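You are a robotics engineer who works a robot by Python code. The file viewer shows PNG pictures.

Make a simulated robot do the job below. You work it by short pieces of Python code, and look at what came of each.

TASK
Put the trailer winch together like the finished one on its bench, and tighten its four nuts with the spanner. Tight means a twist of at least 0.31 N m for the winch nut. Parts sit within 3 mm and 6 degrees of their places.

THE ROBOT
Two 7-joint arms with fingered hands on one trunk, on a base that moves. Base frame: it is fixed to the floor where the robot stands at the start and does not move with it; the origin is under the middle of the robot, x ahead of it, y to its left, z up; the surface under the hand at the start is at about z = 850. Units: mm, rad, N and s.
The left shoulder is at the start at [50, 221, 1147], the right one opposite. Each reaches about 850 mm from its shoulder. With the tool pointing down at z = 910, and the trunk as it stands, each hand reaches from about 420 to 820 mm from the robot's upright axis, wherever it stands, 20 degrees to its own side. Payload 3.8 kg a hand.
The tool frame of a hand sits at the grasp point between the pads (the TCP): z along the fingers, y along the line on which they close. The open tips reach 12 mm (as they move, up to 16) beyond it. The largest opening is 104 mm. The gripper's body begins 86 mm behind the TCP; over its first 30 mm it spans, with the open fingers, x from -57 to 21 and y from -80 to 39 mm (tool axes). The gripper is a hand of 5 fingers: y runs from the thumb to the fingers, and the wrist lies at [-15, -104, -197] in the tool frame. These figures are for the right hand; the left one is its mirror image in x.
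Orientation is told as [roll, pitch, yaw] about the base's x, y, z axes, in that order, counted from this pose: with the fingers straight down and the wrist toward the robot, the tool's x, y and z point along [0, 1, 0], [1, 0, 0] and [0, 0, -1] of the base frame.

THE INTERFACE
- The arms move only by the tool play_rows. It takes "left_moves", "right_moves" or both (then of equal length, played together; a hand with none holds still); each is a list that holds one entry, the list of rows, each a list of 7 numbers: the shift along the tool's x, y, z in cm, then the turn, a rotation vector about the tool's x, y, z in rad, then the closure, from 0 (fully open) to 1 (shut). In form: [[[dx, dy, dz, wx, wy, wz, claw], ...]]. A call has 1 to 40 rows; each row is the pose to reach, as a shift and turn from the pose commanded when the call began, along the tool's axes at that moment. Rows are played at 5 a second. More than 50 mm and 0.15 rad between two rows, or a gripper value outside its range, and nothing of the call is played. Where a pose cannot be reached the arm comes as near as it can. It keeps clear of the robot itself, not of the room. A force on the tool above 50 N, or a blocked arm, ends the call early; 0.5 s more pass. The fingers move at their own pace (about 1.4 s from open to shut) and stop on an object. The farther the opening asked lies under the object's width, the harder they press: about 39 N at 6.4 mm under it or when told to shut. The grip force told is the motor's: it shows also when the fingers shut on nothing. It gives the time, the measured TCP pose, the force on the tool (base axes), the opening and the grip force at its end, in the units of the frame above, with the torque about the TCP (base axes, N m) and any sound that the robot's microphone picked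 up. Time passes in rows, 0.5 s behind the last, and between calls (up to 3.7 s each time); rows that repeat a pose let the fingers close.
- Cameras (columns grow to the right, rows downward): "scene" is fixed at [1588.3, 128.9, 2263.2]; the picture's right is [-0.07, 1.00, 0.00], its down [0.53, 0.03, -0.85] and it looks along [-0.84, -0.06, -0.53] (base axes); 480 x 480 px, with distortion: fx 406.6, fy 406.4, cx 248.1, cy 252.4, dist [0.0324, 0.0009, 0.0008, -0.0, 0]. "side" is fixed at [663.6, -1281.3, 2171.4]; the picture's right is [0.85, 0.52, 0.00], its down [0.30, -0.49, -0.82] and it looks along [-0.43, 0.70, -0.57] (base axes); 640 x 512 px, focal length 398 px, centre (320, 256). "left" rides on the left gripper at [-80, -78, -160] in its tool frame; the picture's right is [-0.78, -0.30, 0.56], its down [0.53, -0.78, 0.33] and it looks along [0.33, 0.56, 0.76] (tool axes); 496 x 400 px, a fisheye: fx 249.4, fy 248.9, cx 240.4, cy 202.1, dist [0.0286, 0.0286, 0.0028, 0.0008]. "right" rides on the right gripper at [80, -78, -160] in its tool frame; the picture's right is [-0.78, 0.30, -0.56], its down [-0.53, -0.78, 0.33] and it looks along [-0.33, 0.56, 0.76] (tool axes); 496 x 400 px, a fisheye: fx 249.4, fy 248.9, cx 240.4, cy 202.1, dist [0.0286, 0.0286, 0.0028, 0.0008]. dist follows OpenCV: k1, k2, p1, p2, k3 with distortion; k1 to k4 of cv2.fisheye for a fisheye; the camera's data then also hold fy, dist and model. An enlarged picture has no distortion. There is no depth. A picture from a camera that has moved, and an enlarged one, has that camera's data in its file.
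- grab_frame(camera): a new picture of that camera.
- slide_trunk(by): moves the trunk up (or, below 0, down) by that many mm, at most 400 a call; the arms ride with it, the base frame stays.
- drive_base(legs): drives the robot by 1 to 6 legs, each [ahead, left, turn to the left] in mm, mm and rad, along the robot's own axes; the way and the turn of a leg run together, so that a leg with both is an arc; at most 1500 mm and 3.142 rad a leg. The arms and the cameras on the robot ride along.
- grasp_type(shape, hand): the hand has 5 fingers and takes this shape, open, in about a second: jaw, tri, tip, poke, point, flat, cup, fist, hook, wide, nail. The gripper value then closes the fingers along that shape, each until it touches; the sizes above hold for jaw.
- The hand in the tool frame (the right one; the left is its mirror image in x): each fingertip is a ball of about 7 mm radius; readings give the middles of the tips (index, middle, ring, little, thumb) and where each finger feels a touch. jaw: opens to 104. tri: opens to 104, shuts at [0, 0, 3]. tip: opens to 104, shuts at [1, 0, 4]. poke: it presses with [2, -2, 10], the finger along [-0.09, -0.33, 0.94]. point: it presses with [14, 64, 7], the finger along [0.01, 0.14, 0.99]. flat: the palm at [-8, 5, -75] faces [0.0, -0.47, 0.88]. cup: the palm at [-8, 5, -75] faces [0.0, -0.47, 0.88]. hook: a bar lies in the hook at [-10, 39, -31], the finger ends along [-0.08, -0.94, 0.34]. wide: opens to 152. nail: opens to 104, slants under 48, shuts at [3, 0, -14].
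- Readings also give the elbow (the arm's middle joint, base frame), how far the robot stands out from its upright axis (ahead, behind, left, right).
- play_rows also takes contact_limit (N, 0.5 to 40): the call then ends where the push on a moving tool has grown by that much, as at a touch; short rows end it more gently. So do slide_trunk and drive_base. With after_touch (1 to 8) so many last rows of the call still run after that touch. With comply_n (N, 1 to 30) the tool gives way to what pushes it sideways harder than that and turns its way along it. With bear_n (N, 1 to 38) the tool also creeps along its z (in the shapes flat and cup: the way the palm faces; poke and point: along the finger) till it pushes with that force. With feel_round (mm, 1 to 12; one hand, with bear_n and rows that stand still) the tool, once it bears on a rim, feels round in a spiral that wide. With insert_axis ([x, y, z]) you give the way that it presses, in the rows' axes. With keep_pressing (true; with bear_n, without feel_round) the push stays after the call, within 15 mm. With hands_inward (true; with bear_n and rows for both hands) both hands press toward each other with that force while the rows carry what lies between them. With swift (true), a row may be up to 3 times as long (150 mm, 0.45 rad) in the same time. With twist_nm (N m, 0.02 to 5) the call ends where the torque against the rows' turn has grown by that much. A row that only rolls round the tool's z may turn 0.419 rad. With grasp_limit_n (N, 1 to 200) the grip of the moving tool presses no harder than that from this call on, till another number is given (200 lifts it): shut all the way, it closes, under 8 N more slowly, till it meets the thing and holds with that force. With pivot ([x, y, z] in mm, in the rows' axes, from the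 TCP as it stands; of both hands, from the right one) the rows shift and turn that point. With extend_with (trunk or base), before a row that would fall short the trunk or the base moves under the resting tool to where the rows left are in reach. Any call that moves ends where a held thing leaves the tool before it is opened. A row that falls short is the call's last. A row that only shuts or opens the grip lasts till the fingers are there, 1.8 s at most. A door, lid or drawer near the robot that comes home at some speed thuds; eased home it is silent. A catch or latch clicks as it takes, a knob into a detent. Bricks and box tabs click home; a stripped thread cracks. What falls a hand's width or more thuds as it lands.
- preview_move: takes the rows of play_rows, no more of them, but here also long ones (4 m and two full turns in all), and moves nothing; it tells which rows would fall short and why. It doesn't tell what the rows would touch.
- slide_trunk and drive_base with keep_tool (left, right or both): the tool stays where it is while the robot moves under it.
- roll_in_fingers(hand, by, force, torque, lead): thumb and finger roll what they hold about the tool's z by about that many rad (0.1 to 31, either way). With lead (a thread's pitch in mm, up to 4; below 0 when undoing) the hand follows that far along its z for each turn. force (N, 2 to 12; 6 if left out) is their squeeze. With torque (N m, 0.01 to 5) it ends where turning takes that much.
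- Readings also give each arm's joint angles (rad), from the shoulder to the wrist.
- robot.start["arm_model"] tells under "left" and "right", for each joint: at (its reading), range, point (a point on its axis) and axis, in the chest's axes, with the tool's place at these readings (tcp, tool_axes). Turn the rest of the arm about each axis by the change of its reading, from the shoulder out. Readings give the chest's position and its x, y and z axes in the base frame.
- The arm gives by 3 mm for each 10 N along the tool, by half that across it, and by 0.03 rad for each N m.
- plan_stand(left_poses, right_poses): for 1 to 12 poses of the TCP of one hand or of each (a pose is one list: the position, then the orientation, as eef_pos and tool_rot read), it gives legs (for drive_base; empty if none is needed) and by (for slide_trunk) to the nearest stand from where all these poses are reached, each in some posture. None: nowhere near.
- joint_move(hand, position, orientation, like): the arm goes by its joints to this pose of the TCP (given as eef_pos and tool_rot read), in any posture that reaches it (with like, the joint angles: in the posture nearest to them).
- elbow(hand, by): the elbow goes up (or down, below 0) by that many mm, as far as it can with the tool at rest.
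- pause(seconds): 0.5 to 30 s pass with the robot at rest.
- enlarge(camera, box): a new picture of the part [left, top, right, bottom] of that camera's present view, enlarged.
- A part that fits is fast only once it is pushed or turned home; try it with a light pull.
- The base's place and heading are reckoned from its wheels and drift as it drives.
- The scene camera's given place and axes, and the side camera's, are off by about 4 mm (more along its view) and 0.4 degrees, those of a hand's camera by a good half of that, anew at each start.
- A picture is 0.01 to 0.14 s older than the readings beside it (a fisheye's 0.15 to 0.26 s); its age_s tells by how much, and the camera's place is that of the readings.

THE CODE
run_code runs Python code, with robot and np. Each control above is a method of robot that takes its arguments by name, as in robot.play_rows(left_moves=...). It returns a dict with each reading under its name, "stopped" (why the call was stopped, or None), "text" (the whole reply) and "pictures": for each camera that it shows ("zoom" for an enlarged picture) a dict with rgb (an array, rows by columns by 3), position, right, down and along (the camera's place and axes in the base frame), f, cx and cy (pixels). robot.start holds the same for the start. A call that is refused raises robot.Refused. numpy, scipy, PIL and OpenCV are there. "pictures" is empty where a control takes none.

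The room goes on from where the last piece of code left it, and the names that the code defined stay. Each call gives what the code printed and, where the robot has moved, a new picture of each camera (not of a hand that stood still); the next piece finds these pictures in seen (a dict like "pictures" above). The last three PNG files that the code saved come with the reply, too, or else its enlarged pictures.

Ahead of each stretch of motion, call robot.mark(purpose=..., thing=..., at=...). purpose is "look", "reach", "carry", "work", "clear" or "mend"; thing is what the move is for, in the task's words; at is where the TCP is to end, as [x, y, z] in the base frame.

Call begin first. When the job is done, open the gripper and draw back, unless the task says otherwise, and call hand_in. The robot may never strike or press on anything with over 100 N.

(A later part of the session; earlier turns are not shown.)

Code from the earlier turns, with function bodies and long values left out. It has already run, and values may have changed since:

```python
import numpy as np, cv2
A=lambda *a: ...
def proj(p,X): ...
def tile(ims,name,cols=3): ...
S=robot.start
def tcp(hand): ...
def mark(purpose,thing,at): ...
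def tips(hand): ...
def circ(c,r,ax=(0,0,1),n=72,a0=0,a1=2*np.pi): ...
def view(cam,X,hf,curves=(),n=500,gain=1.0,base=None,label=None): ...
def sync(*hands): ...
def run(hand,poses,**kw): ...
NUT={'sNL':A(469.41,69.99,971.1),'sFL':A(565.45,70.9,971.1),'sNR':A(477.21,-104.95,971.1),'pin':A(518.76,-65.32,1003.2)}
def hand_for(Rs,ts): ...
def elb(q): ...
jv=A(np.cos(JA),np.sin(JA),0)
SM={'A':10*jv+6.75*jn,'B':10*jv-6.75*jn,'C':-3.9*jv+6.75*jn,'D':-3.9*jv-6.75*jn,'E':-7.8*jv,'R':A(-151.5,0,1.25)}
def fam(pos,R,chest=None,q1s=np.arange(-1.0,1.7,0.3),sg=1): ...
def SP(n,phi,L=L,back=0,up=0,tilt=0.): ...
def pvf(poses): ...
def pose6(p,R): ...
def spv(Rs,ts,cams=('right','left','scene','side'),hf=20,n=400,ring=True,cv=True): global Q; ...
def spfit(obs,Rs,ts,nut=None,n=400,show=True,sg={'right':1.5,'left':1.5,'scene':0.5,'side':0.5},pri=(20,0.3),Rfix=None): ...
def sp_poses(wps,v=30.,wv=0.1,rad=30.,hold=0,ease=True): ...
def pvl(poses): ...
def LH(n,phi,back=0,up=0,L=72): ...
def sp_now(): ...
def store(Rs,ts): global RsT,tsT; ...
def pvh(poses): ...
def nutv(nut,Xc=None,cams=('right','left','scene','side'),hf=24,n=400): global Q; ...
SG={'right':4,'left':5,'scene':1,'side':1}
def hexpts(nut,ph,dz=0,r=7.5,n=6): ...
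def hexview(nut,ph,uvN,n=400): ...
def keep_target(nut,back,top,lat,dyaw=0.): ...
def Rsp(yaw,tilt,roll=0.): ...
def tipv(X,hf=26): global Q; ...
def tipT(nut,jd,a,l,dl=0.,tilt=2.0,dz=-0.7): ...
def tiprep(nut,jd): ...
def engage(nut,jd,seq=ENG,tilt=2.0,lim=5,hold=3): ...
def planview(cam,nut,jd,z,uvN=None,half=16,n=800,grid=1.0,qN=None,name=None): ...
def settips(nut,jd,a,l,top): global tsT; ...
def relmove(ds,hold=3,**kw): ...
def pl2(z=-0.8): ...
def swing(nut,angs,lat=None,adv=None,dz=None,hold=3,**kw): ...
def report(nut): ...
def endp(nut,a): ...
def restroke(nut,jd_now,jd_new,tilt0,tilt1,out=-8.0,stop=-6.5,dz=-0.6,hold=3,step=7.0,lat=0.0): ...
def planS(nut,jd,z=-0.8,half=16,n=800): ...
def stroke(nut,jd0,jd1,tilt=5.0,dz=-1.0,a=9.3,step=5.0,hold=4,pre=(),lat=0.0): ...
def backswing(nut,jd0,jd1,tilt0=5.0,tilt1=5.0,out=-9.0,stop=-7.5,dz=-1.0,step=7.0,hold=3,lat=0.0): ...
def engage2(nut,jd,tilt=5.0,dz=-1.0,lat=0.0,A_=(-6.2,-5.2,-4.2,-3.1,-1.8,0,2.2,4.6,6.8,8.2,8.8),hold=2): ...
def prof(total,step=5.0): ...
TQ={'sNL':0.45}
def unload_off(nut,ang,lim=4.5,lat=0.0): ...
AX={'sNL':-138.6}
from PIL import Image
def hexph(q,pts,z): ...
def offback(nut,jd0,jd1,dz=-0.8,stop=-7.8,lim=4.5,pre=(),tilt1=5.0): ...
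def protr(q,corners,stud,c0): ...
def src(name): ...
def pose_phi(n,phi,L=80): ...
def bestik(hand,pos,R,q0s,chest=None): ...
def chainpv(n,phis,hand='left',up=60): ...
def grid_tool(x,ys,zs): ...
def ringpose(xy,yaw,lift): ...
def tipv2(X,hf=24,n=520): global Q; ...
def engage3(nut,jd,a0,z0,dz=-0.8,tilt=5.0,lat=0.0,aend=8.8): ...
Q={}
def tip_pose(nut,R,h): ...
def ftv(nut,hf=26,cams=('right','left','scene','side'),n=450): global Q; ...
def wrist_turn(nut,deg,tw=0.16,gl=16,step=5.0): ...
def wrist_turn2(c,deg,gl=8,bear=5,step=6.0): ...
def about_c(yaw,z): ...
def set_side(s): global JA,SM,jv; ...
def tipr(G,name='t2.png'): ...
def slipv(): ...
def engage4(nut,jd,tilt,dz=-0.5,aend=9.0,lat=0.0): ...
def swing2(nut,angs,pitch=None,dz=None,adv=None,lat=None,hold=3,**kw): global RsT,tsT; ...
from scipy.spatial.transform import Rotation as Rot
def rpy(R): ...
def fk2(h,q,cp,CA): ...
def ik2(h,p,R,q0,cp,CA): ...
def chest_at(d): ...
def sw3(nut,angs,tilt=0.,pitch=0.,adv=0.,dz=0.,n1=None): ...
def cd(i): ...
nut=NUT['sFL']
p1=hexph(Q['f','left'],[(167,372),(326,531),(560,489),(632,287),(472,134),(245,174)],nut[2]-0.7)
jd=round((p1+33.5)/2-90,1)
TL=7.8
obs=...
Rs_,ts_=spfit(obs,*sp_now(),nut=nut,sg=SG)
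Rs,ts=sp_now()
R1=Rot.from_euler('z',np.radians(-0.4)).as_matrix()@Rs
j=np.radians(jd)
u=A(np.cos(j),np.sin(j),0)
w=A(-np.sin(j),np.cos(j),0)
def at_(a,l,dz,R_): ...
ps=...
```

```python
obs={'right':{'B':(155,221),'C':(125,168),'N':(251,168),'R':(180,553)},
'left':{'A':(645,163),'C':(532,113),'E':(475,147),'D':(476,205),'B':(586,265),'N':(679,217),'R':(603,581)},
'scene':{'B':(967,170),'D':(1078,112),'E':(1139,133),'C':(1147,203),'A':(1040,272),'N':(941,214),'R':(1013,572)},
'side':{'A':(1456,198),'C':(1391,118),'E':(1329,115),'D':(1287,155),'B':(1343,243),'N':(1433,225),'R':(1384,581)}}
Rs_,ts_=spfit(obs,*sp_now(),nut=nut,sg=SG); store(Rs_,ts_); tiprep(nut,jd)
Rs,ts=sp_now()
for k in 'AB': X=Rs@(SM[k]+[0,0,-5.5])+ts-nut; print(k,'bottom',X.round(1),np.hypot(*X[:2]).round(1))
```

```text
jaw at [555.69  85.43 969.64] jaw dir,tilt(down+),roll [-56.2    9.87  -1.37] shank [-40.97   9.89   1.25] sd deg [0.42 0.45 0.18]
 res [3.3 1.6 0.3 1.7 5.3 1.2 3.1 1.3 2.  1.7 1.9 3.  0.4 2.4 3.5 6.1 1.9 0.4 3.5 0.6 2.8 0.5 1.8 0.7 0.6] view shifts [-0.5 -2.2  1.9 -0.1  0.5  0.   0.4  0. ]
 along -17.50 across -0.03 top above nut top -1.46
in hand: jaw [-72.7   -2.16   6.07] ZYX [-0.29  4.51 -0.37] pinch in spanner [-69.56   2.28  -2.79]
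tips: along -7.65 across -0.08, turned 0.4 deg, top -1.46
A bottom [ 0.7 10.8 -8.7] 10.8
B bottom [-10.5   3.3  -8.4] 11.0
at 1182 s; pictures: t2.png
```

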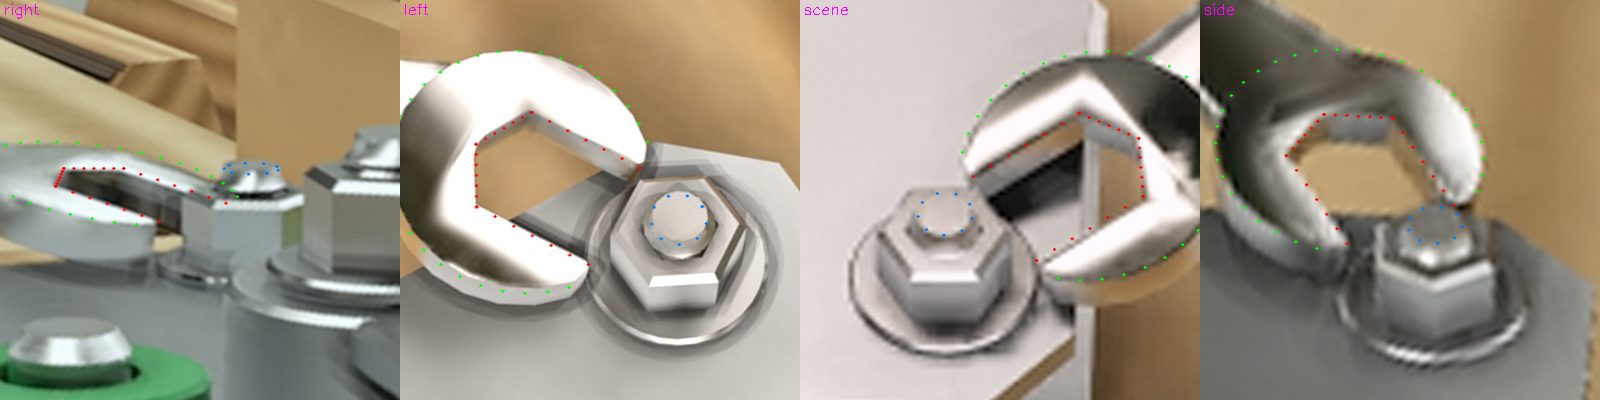

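```python
Rs,ts=sp_now(); R1=Rot.from_euler('z',np.radians(-0.3)).as_matrix()@Rs
ps=[at_(a,0,z,R1) for a,z in ((-9.6,-1.2),(-10.4,0.4),(-10.0,1.7))]
mark('mend','spanner onto the far-left nut',at_(7.3,0,1.0,R1)[0])
ps2=[at_(a,0,z,R1) for a,z in zip((-8.6,-7.3,-6.1,-4.9,-3.6,-2.0,0,2.2,4.4,6.2,7.3,7.3,7.3),(1.8,1.8,1.8,1.8,1.8,1.7,1.6,1.4,1.2,1.0,1.0,1.0,1.0))]
run('left',ps,show=False)
run('left',ps2,contact_limit=3.0); report(nut); tiprep(nut,jd); nutv(nut,hf=22)
```

```text
L t 1185.5 pos [512.4, 122.3, 984.8] rot [0.095, -0.028, 0.847] F [0.1, 0.4, -0.9] T [0.0, 0.01, 0.0] w 9.2 gf 5.6
    left_mean force: [-0.02, 0.05, -1.09] | left_touch: [[-9.0, 6.6, 4.1], [9.0, 7.3, 2.7], -, -, [0.1, -6.0, 2.6]] | right_mean force: [-0.55, 0.03, 0.32] | left joints allow a turn about the tool's z of: [3.665, -1.571]
jaw dir -56.7 | force along -0.05 across 0.01 z -1.09 (mean) | torque about nut -0.002 (force part -0.002) | centre along -2.8 across 1.5 top 1.7 [[-8.0, 11.9, 4.0], [8.8, 12.8, 3.2], [0.3, -12.3, 3.0]]
tips: along 7.09 across 1.45, turned -0.1 deg, top 1.72
at 1186 s; pictures: scene, left, side, t1.png
```

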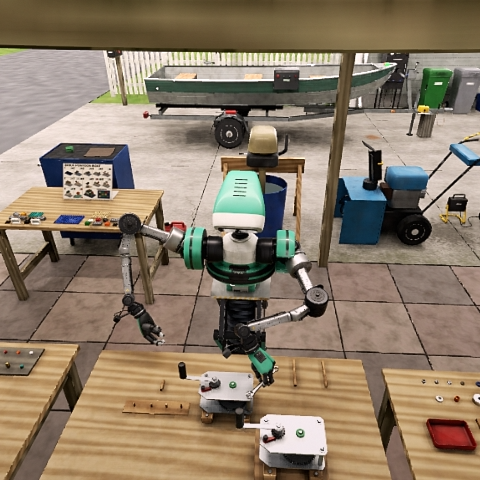

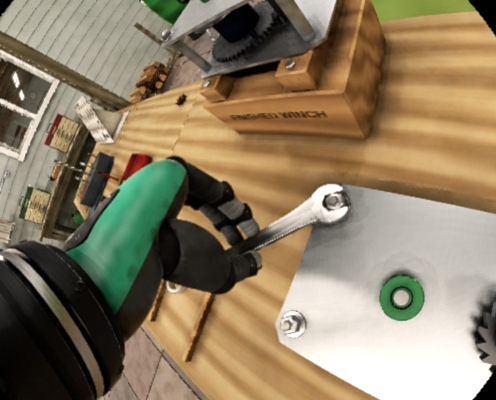

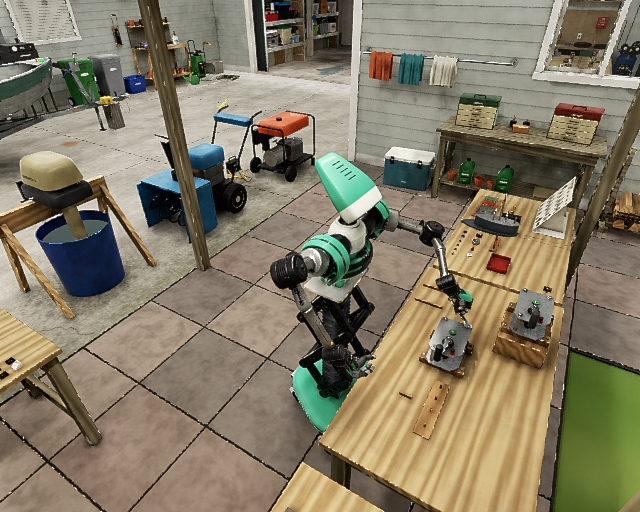

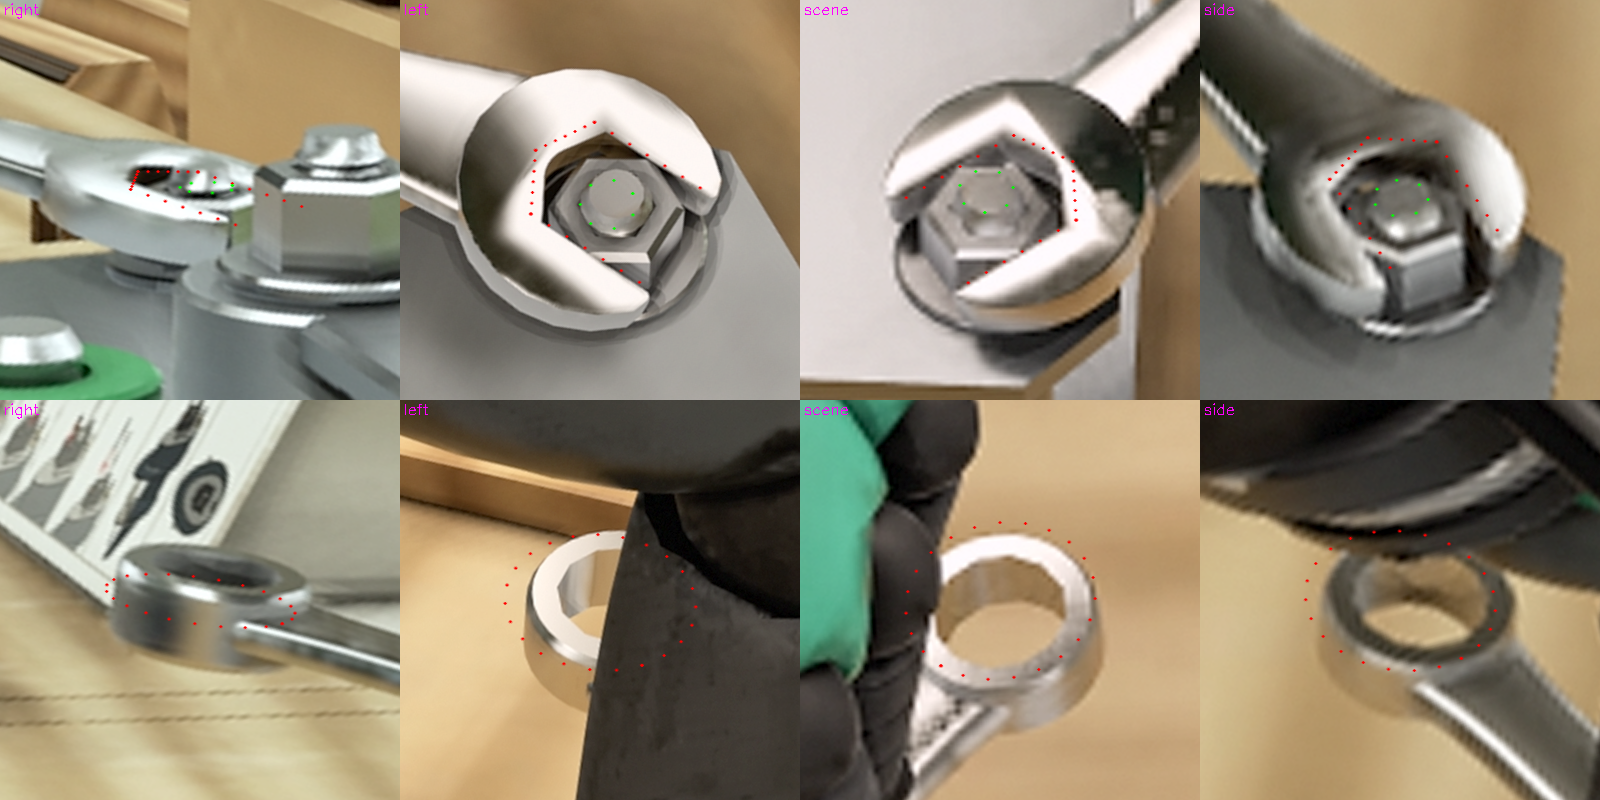

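```python
obs={'right':{'B':(228,209),'N':(206,175),'R':(213,570)},
'left':{'A':(716,193),'C':(605,132),'E':(547,163),'D':(544,225),'B':(648,289),'N':(622,194),'R':(621,600)},
'scene':{'B':(890,197),'D':(1003,137),'E':(1061,158),'C':(1068,226),'A':(957,294),'N':(988,189),'R':(1005,606)},
'side':{'A':(1497,234),'C':(1440,156),'E':(1373,152),'D':(1331,192),'B':(1382,276),'N':(1402,197),'R':(1420,598)}}
Rs_,ts_=spfit(obs,*sp_now(),nut=nut,sg=SG); store(Rs_,ts_); tiprep(nut,jd)
Rs,ts=sp_now()
for k in 'AB': X=Rs@(SM[k]+[0,0,-5.5])+ts-nut; print(k,'bottom',X.round(1),np.hypot(*X[:2]).round(1))
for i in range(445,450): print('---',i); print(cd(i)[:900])
```

```text
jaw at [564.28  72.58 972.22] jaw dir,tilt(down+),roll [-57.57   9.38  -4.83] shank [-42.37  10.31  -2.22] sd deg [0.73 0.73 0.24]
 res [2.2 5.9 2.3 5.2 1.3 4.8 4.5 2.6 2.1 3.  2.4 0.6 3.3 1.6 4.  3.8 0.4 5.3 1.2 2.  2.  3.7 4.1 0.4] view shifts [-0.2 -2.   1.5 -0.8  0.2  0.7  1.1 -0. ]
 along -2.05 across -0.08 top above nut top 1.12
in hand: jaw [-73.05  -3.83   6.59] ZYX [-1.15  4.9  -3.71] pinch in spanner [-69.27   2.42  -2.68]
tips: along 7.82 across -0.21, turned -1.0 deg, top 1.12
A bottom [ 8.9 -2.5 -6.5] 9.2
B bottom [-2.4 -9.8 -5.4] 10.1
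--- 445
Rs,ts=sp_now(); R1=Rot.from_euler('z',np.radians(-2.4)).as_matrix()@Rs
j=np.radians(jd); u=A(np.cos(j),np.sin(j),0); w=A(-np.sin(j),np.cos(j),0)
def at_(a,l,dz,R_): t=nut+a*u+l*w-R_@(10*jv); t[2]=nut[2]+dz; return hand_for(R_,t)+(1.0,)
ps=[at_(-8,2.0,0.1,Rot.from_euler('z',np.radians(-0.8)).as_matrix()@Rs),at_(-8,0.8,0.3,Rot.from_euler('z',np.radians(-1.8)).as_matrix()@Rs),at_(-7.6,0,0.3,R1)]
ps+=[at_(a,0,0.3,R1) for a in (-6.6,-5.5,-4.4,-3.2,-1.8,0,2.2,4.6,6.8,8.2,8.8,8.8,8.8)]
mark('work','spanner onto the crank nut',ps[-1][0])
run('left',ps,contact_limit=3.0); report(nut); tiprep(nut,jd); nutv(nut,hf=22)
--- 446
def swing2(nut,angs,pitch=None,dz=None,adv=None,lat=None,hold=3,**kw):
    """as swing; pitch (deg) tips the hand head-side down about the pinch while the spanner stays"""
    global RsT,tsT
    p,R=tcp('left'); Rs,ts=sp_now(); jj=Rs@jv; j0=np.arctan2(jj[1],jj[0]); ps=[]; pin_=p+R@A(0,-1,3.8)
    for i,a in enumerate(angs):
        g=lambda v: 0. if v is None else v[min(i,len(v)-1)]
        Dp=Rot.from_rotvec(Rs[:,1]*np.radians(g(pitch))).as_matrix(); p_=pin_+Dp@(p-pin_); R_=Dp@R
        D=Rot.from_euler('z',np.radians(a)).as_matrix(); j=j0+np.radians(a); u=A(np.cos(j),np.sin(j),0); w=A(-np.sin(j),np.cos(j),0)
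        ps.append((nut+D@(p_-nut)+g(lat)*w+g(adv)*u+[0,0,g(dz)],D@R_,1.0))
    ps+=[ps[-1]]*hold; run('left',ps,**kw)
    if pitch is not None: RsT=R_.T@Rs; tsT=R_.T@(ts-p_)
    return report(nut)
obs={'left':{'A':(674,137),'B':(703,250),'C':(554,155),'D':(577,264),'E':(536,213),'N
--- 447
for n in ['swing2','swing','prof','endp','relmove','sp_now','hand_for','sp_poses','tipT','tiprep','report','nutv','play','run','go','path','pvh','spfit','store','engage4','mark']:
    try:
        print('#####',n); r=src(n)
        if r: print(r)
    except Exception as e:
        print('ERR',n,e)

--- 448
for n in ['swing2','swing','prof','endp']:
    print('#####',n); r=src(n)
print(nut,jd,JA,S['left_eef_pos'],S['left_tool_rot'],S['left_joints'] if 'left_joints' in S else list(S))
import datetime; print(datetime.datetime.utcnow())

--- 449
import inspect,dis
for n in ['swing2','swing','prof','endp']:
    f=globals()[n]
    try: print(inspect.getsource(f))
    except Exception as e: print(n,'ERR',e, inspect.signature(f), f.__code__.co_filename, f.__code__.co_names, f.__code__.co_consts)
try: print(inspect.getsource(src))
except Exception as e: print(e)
at 1186 s; pictures: t2.png
```

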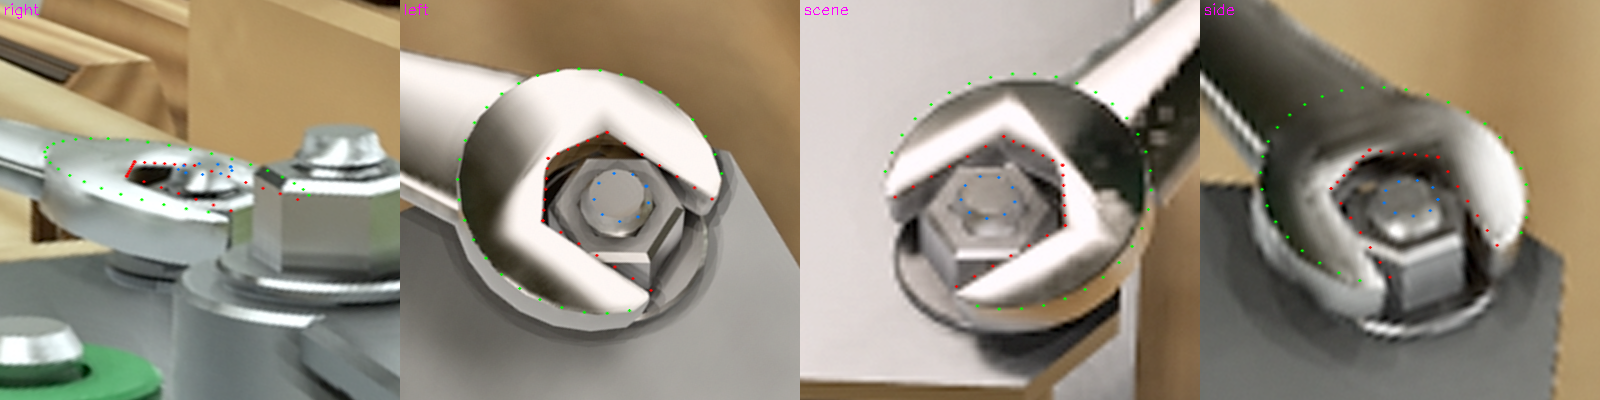

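```python
angs=[0,-0.4,-1.2]+list(-1.2+prof(-61,4.5)); n_=len(angs)
dzs=[-2,-4.6,-6.6,-7.4]; advs=[0.3,0.6,0.7]
p,R=tcp('left'); Rs,ts=sp_now()
mark('work','far-left nut (tighten with the spanner)',endp(nut,angs[-1])+[0,0,-7.4])
# in-hand pose after the levelling: the spanner pivots about the pinch by about 4 degrees
pin_=p+R@A(0,0.4,3.4); Dp=Rot.from_rotvec(Rs[:,1]*np.radians(-4.0)).as_matrix()
RsT_new=R.T@Dp@Rs; tsT_new=R.T@(pin_+Dp@(ts-pin_)-p)
swing(nut,angs,dz=dzs,adv=advs,hold=3,grasp_limit_n=7.5)
RsT,tsT=RsT_new,tsT_new; report(nut); nutv(nut,hf=22)
```

```text
L t 1190.0 pos [585.8, 142.6, 979.8] rot [0.092, -0.025, -0.238] F [-3.7, 2.8, 0.1] T [0.03, 0.01, -0.02] w 8.5 gf 7.8
    left_mean force: [-3.64, 2.62, -0.06] | left_touch: [[-8.8, 6.0, 3.7], [7.9, 6.1, 2.6], -, -, [-0.2, -8.2, 3.9]] | right_mean force: [-0.15, -0.43, -0.11] | left joints allow a turn about the tool's z of: [1.745, -2.094]
jaw dir -119.7 | force along -0.48 across -4.46 z -0.06 (mean) | torque about nut 0.295 (force part 0.315) | centre along -2.2 across -0.9 top -5.5 [[-8.7, 11.0, 4.0], [7.6, 11.4, 2.6], [0.2, -12.8, 2.7]]
jaw dir -119.3 | force along -0.50 across -4.46 z -0.06 (mean) | torque about nut 0.295 (force part 0.315) | centre along -1.8 across -0.4 top -0.9 [[-8.7, 11.0, 4.0], [7.6, 11.4, 2.6], [0.2, -12.8, 2.7]]
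at 1190 s; pictures: scene, left, side, t1.png
```

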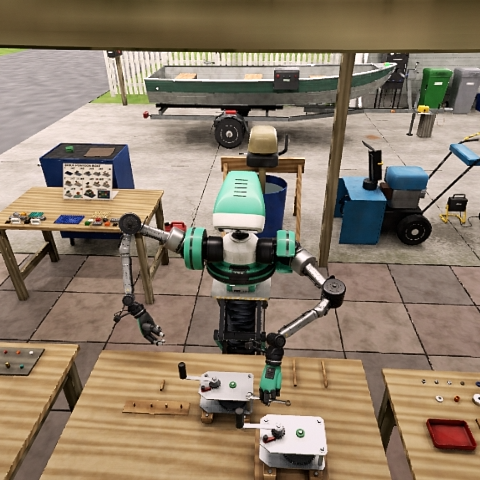

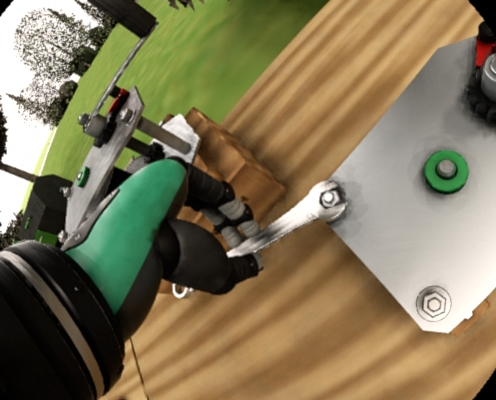

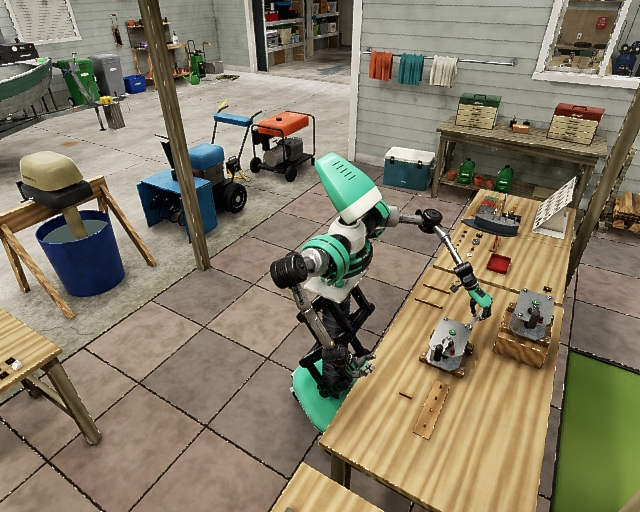

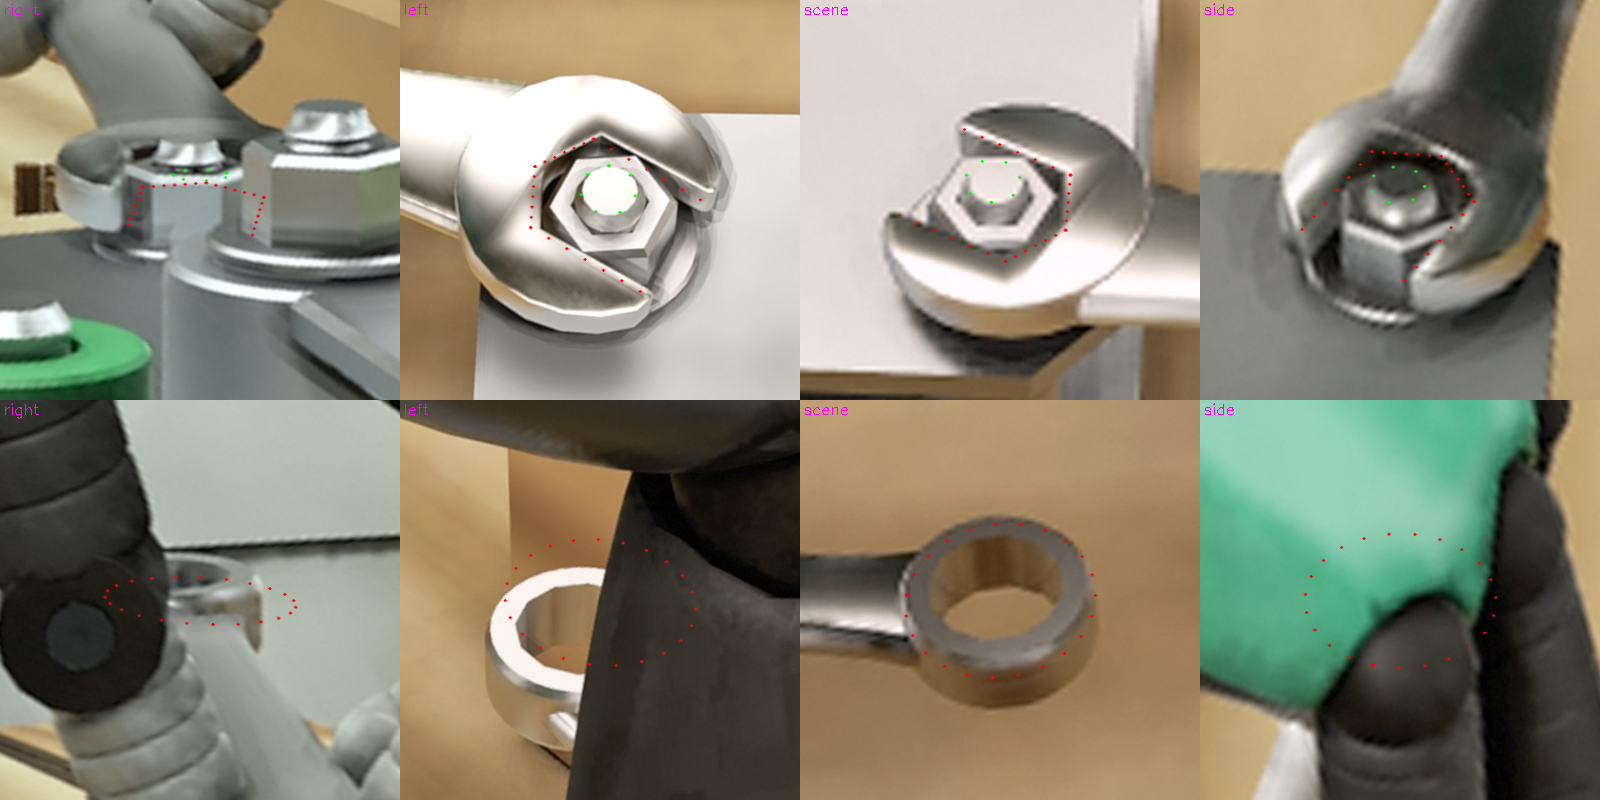

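```python
p,R=tcp('left'); Rs,ts=sp_now(); T=tips('left'); Gc=(T[0]+T[1])/4+T[4]/2
ims=[]
for c in ('right','left','scene'):
    im,q=view(c,Gc,26,[np.vstack([circ(t,0.3,n=4) for t in T[[0,1,4]]])],n=640,gain=1.5); ims.append(im); Q['g',c]=q
tile(ims,'t2.png',3)
obs={'right':{'N':(189,145),'R':(166,572)},
'left':{'A':(714,190),'C':(601,134),'E':(542,168),'D':(542,229),'B':(650,294),'N':(609,188),'R':(583,628)},
'scene':{'B':(961,127),'D':(1067,172),'E':(1068,232),'C':(1005,263),'A':(893,216),'N':(996,180),'R':(996,591)},
'side':{'A':(1420,275),'C':(1476,196),'E':(1447,150),'D':(1375,134),'N':(1398,183)}}
Rs_,ts_=spfit(obs,*sp_now(),nut=nut,sg=SG,show=False); store(Rs_,ts_)
print('tips in spanner',((T[[0,1,4]]-ts_)@Rs_).round(1)); slipv()
```

```text
jaw at [566.3   71.83 970.88] jaw dir,tilt(down+),roll [-118.18    5.08   -2.01] shank [-103.12    5.42   -0.62] sd deg [0.59 2.08 0.27]
 res [0.3 2.3 5.  2.2 1.9 1.9 3.6 4.7 2.7 1.7 1.2 2.2 1.8 1.7 1.  1.3 4.2 1.5 1.2 7.4 1.5] view shifts [-1.3 -3.3  0.2  0.4  0.6  0.2  0.3 -0.5]
 along -1.22 across 0.31 top above nut top -0.22
in hand: jaw [-73.77  -3.01   0.8 ] ZYX [ 0.28  0.33 -2.17] pinch in spanner [-69.49   2.56  -2.86]
tips in spanner [[-65.   14.4  -3. ]
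 [-81.3  14.9  -1.7]
 [-74.   -9.3  -2.7]]
at 1190 s; pictures: t2.png, t3.png
```

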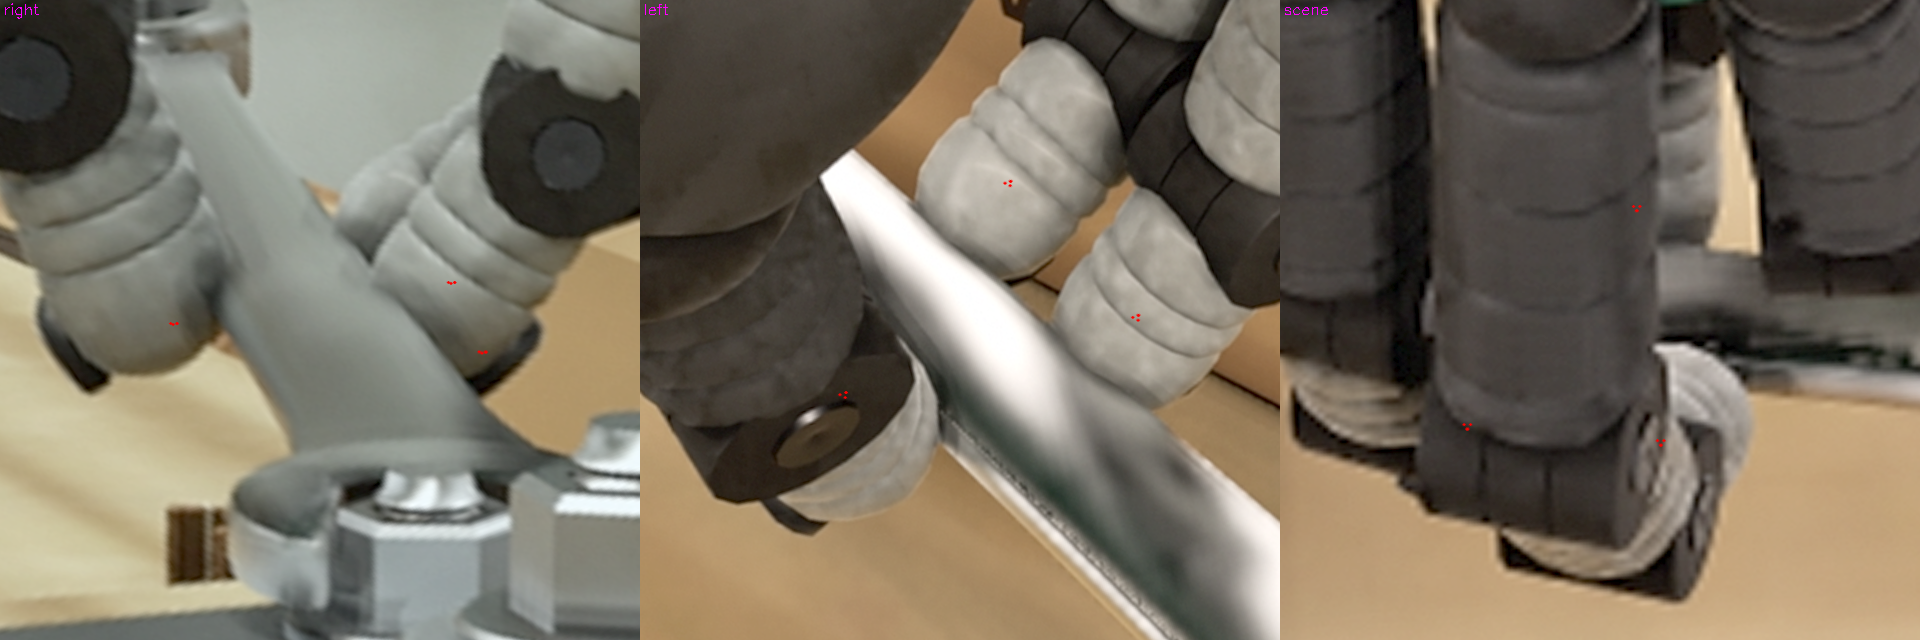

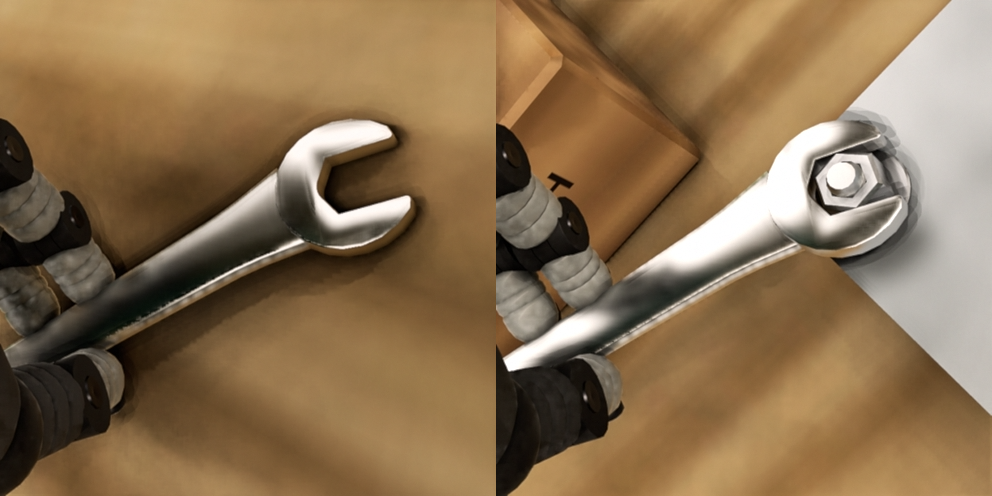

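```python
mark('work','far-left nut (tighten with the spanner)',endp(nut,-22))
swing(nut,list(prof(-22,4.5)),hold=3)
nutv(nut,hf=22)
p,R=tcp('left'); T=tips('left'); Gc=(T[0]+T[1])/4+T[4]/2
ims=[]
for c in ('right','left','scene'):
    im,q=view(c,Gc,26,[np.vstack([circ(t,0.3,n=4) for t in T[[0,1,4]]])],n=560,gain=1.5); ims.append(im)
tile(ims,'t2.png',3)
```

```text
L t 1192.3 pos [610.5, 130.8, 978.2] rot [0.098, -0.028, -0.623] F [-4.8, 4.4, 0.4] T [0.01, 0.01, -0.02] w 8.1 gf 7.2
    left_mean force: [-3.63, 4.1, -0.42] | left_touch: [[-9.7, 6.4, 4.0], [9.2, 5.3, 4.1], -, -, [-0.1, -7.9, 3.6]] | right_mean force: [-0.24, 0.0, -0.3] | left joints allow a turn about the tool's z of: [1.047, -2.269]
jaw dir -140.4 | force along 0.18 across -5.47 z -0.42 (mean) | torque about nut 0.384 (force part 0.404) | centre along -1.5 across -1.3 top -0.9 [[-8.7, 11.0, 4.0], [8.4, 11.4, 4.6], [0.1, -13.9, 4.2]]
at 1192 s; pictures: scene, left, side, t1.png, t2.png
```

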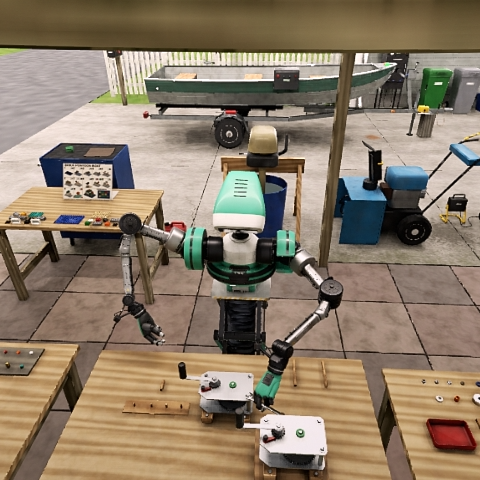

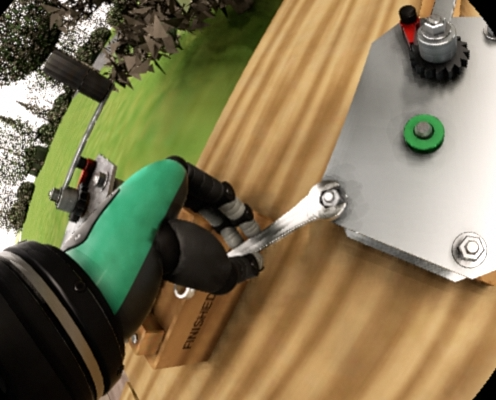

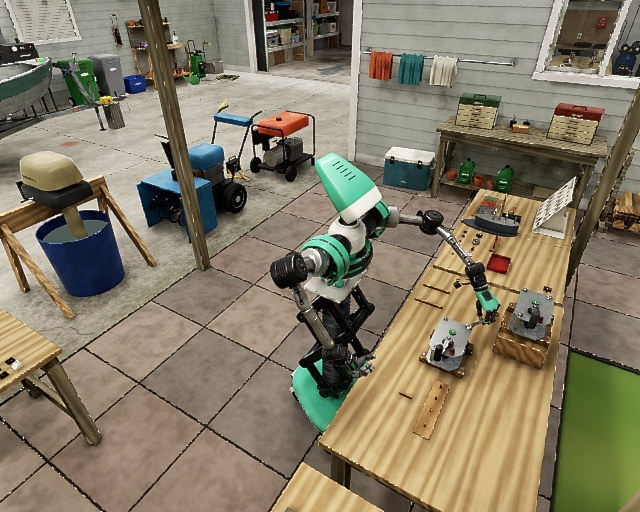

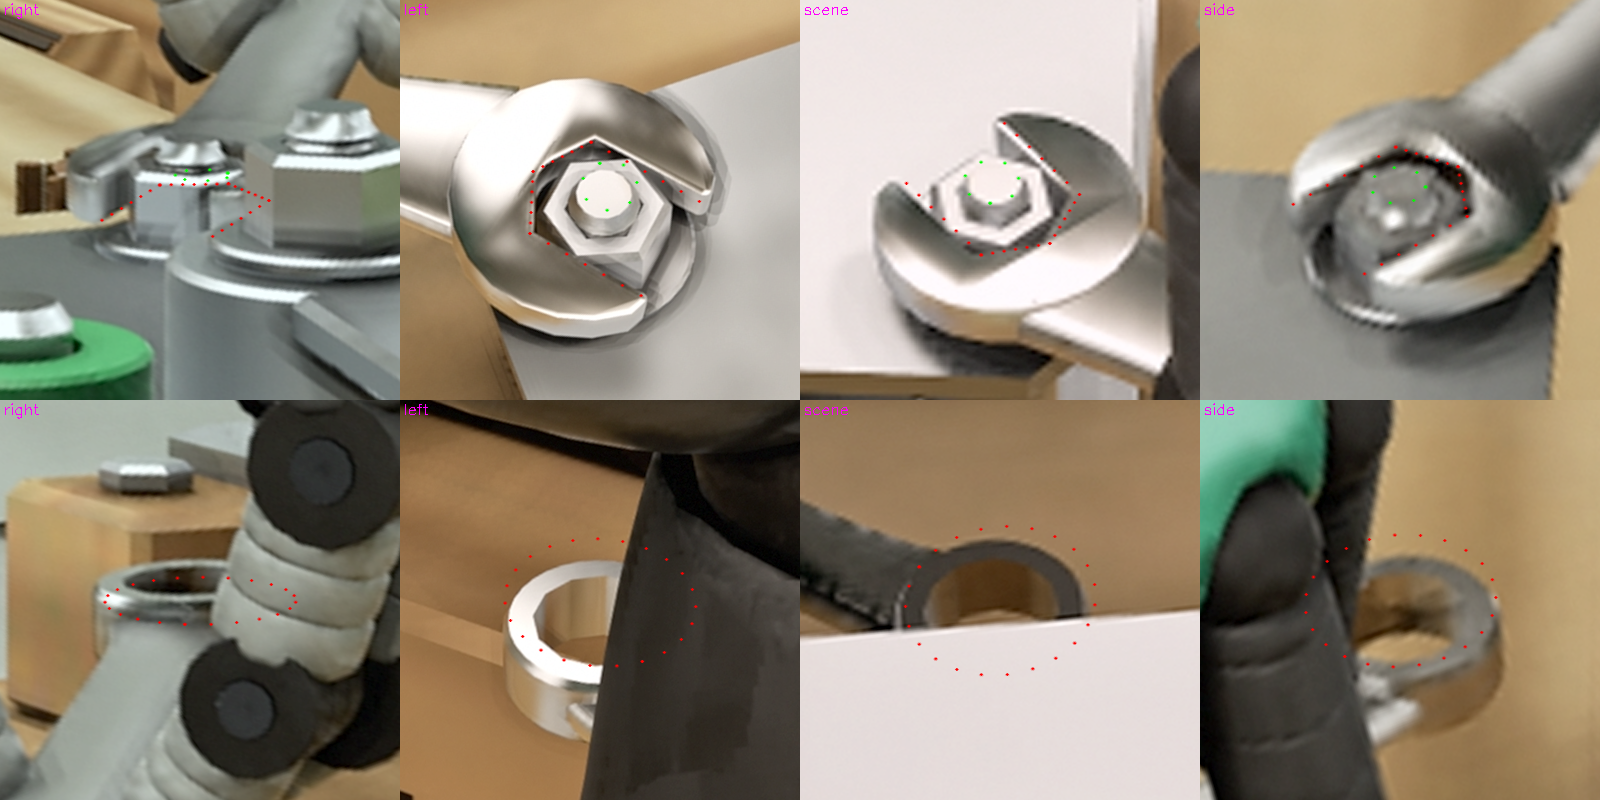

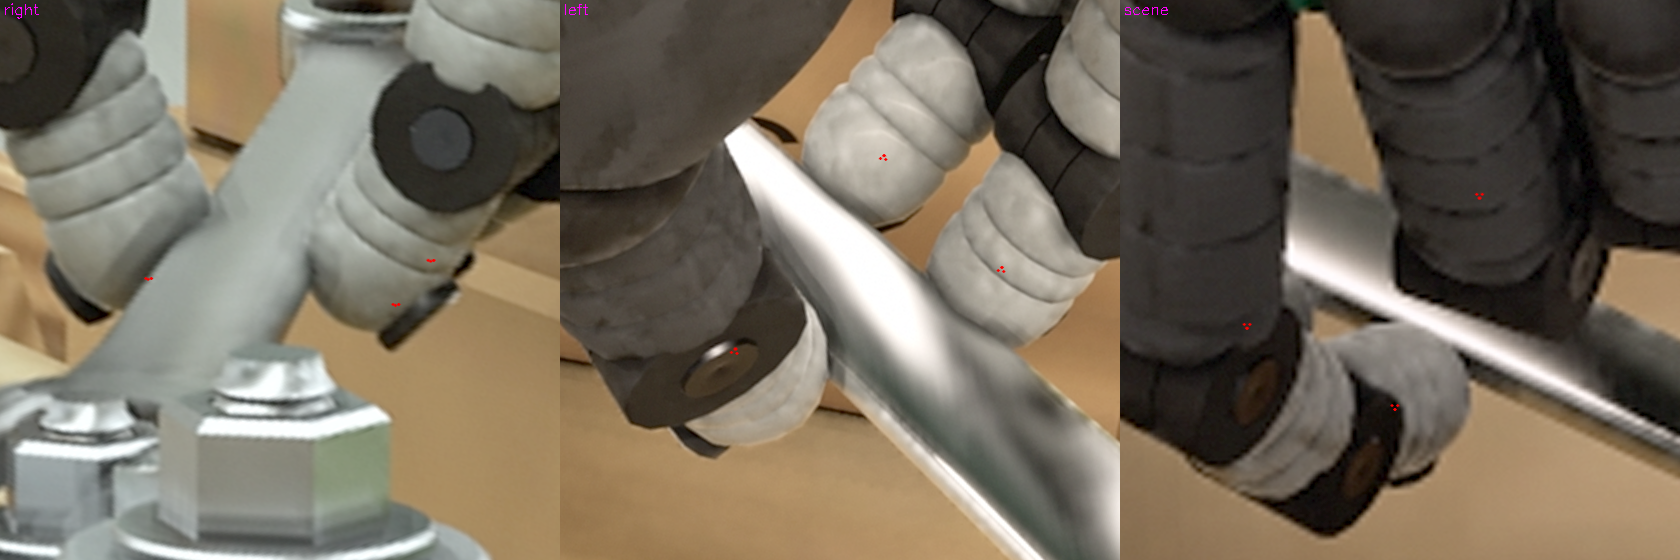

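```python
TQ['sFL']=0.384; print(TQ,AX)
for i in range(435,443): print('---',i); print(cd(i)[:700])
ims=[]
for k in ('sNL','sNR','pin'):
    for c in ('scene','side'):
        im,q=view(c,NUT[k]-[0,0,2],12,[],n=400,gain=1.1); ims.append(im); Q[k,c]=q
tile(ims,'t1.png',6)
ims=[]
for k in ('sNL','sNR','pin'):
    im,q=view('left',NUT[k]-[0,0,2],12,[],n=500,gain=1.1); ims.append(im); Q[k,'left']=q
tile(ims,'t2.png',3)
```

```text
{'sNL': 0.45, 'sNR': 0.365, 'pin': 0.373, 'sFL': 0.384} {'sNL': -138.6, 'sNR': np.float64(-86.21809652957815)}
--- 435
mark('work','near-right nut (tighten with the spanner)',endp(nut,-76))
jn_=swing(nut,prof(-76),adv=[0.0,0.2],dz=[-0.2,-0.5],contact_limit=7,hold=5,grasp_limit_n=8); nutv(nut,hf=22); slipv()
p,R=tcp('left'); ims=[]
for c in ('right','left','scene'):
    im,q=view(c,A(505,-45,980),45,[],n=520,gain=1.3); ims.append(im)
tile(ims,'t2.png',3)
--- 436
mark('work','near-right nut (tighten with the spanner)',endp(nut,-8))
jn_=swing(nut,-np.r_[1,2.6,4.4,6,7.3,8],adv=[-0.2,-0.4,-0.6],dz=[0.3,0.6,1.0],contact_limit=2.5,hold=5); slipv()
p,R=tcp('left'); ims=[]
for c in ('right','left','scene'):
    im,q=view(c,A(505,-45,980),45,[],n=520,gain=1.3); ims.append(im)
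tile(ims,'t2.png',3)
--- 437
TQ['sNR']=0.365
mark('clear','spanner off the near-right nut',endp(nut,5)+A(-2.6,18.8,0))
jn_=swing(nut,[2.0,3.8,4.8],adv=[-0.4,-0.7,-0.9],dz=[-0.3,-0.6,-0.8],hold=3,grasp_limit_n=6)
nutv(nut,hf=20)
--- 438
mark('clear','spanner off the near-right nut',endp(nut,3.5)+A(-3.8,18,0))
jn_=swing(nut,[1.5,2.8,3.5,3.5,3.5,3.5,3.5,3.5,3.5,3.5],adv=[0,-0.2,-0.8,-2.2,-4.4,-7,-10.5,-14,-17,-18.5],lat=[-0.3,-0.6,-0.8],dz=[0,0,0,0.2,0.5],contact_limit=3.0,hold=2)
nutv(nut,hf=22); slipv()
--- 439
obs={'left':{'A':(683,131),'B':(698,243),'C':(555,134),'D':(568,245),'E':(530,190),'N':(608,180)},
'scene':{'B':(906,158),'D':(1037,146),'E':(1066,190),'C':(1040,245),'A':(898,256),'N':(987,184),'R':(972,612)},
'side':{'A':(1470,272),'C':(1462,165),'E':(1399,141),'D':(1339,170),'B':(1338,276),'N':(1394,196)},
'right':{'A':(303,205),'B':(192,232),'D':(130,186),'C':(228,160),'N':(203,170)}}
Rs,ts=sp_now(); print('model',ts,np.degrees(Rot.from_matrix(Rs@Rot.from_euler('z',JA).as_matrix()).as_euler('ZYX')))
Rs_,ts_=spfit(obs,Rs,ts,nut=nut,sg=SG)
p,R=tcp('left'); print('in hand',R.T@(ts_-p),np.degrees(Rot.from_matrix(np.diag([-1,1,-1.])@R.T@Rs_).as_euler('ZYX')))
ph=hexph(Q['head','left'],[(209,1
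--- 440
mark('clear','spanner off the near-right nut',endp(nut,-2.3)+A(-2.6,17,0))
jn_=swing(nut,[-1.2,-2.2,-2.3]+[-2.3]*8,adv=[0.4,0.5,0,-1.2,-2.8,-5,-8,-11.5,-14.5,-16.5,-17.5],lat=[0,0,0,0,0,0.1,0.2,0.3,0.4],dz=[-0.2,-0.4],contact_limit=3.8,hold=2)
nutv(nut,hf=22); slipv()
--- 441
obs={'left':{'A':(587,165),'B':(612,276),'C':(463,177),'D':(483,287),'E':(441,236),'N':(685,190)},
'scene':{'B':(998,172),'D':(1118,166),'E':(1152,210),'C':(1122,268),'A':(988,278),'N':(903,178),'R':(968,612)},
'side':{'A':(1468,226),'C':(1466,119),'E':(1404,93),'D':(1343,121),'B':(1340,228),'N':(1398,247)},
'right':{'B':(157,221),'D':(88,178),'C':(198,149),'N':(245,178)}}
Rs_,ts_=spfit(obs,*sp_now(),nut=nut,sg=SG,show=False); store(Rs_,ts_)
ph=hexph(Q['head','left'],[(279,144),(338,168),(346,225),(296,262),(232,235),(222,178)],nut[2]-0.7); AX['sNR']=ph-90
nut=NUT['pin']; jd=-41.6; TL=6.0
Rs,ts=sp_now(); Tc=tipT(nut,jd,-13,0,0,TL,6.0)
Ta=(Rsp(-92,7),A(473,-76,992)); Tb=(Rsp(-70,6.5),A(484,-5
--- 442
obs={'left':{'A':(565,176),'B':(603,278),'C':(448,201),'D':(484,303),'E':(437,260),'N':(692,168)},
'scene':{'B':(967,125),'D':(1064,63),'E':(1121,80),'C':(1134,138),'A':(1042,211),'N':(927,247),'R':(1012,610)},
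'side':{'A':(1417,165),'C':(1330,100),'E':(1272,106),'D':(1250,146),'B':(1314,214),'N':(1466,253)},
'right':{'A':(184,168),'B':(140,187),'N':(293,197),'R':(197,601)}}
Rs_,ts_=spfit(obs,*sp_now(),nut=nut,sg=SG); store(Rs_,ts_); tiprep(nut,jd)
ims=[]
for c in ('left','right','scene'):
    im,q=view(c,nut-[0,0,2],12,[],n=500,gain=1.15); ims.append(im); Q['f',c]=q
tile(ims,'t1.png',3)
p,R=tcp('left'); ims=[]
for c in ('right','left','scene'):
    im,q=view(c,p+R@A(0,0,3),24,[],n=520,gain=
at 1192 s; pictures: t2.png
```

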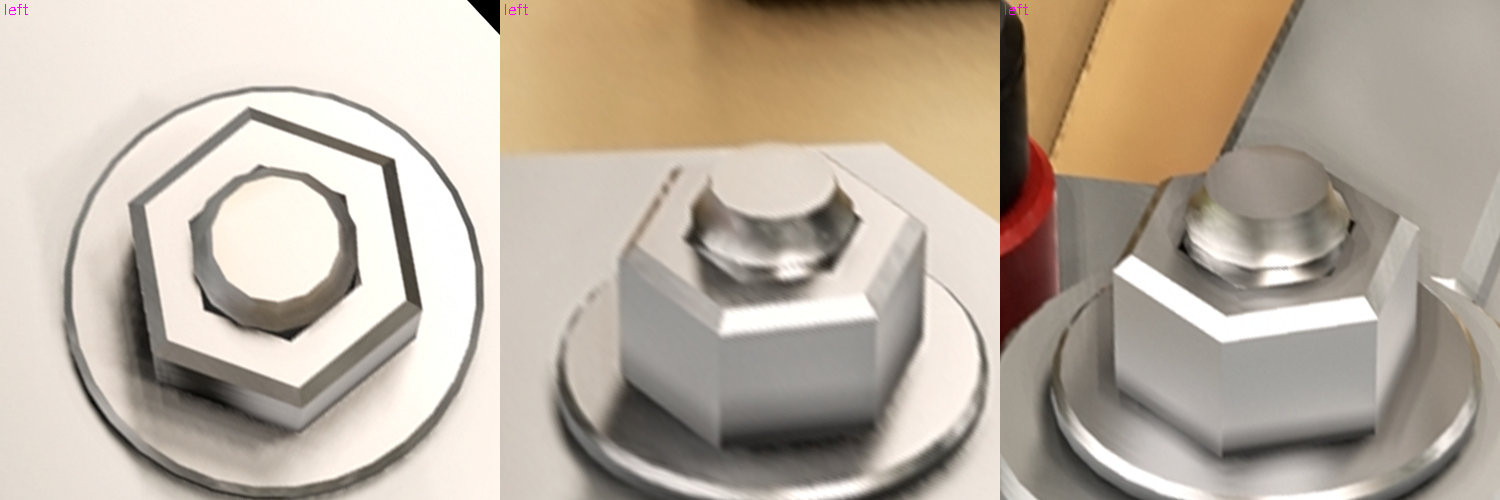

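```python
hexph(Q['sNL','left'],[(249,108),(394,158),(422,308),(301,406),(156,357),(129,204)],NUT['sNL'][2]-0.7)
hexph(Q['sNR','left'],[(120,262),(220,336),(376,318),(425,228),(182,168)],NUT['sNR'][2]-0.7)
hexph(Q['pin','left'],[(114,270),(222,343),(377,322),(418,230),(168,180)],NUT['pin'][2]-0.7)
im,q=view('left',nut-[0,0,1],12,[],n=600,gain=1.0); Q['sFL','left']=q; Image.fromarray(im).save('t3.png')
mark('clear','spanner off the far-left nut',endp(nut,6.0))
swing(nut,[1.2,3.0,4.8,5.9],hold=3)
nutv(nut,hf=22)
p,R=tcp('left'); T=tips('left'); Gc=(T[0]+T[1])/4+T[4]/2
ims=[]
for c in ('right','left','scene'):
    im,q=view(c,Gc,26,[],n=500,gain=1.5); ims.append(im)
tile(ims,'t2.png',3)
```

```text
centre [468.63  71.07] r 7.42 phase 12.1 res 0.11
centre [ 476.06 -103.72] r 7.44 phase 6.8 res 0.32
centre [517.54 -63.8 ] r 7.45 phase 23.0 res 0.15
L t 1193.8 pos [605.9, 132.6, 978.1] rot [0.092, -0.029, -0.522] F [1.8, 1.5, -1.2] T [-0.03, -0.01, 0.0] w 8.8 gf 7.0
    left_mean force: [1.15, 1.88, -0.55] | left_touch: [[-8.9, 6.9, 4.0], [9.3, 6.2, 3.9], -, -, [-0.1, -5.7, 2.9]] | right_mean force: [-0.18, -0.23, 0.35] | left joints allow a turn about the tool's z of: [1.222, -2.269]
jaw dir -134.6 | force along -2.15 across -0.50 z -0.55 (mean) | torque about nut 0.004 (force part 0.004) | centre along -0.7 across 1.0 top -1.1 [[-9.4, 12.1, 4.1], [9.5, 13.4, 4.5], [1.6, -11.5, 3.0]]
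at 1194 s; pictures: scene, left, side, t3.png, t1.png, t2.png
```

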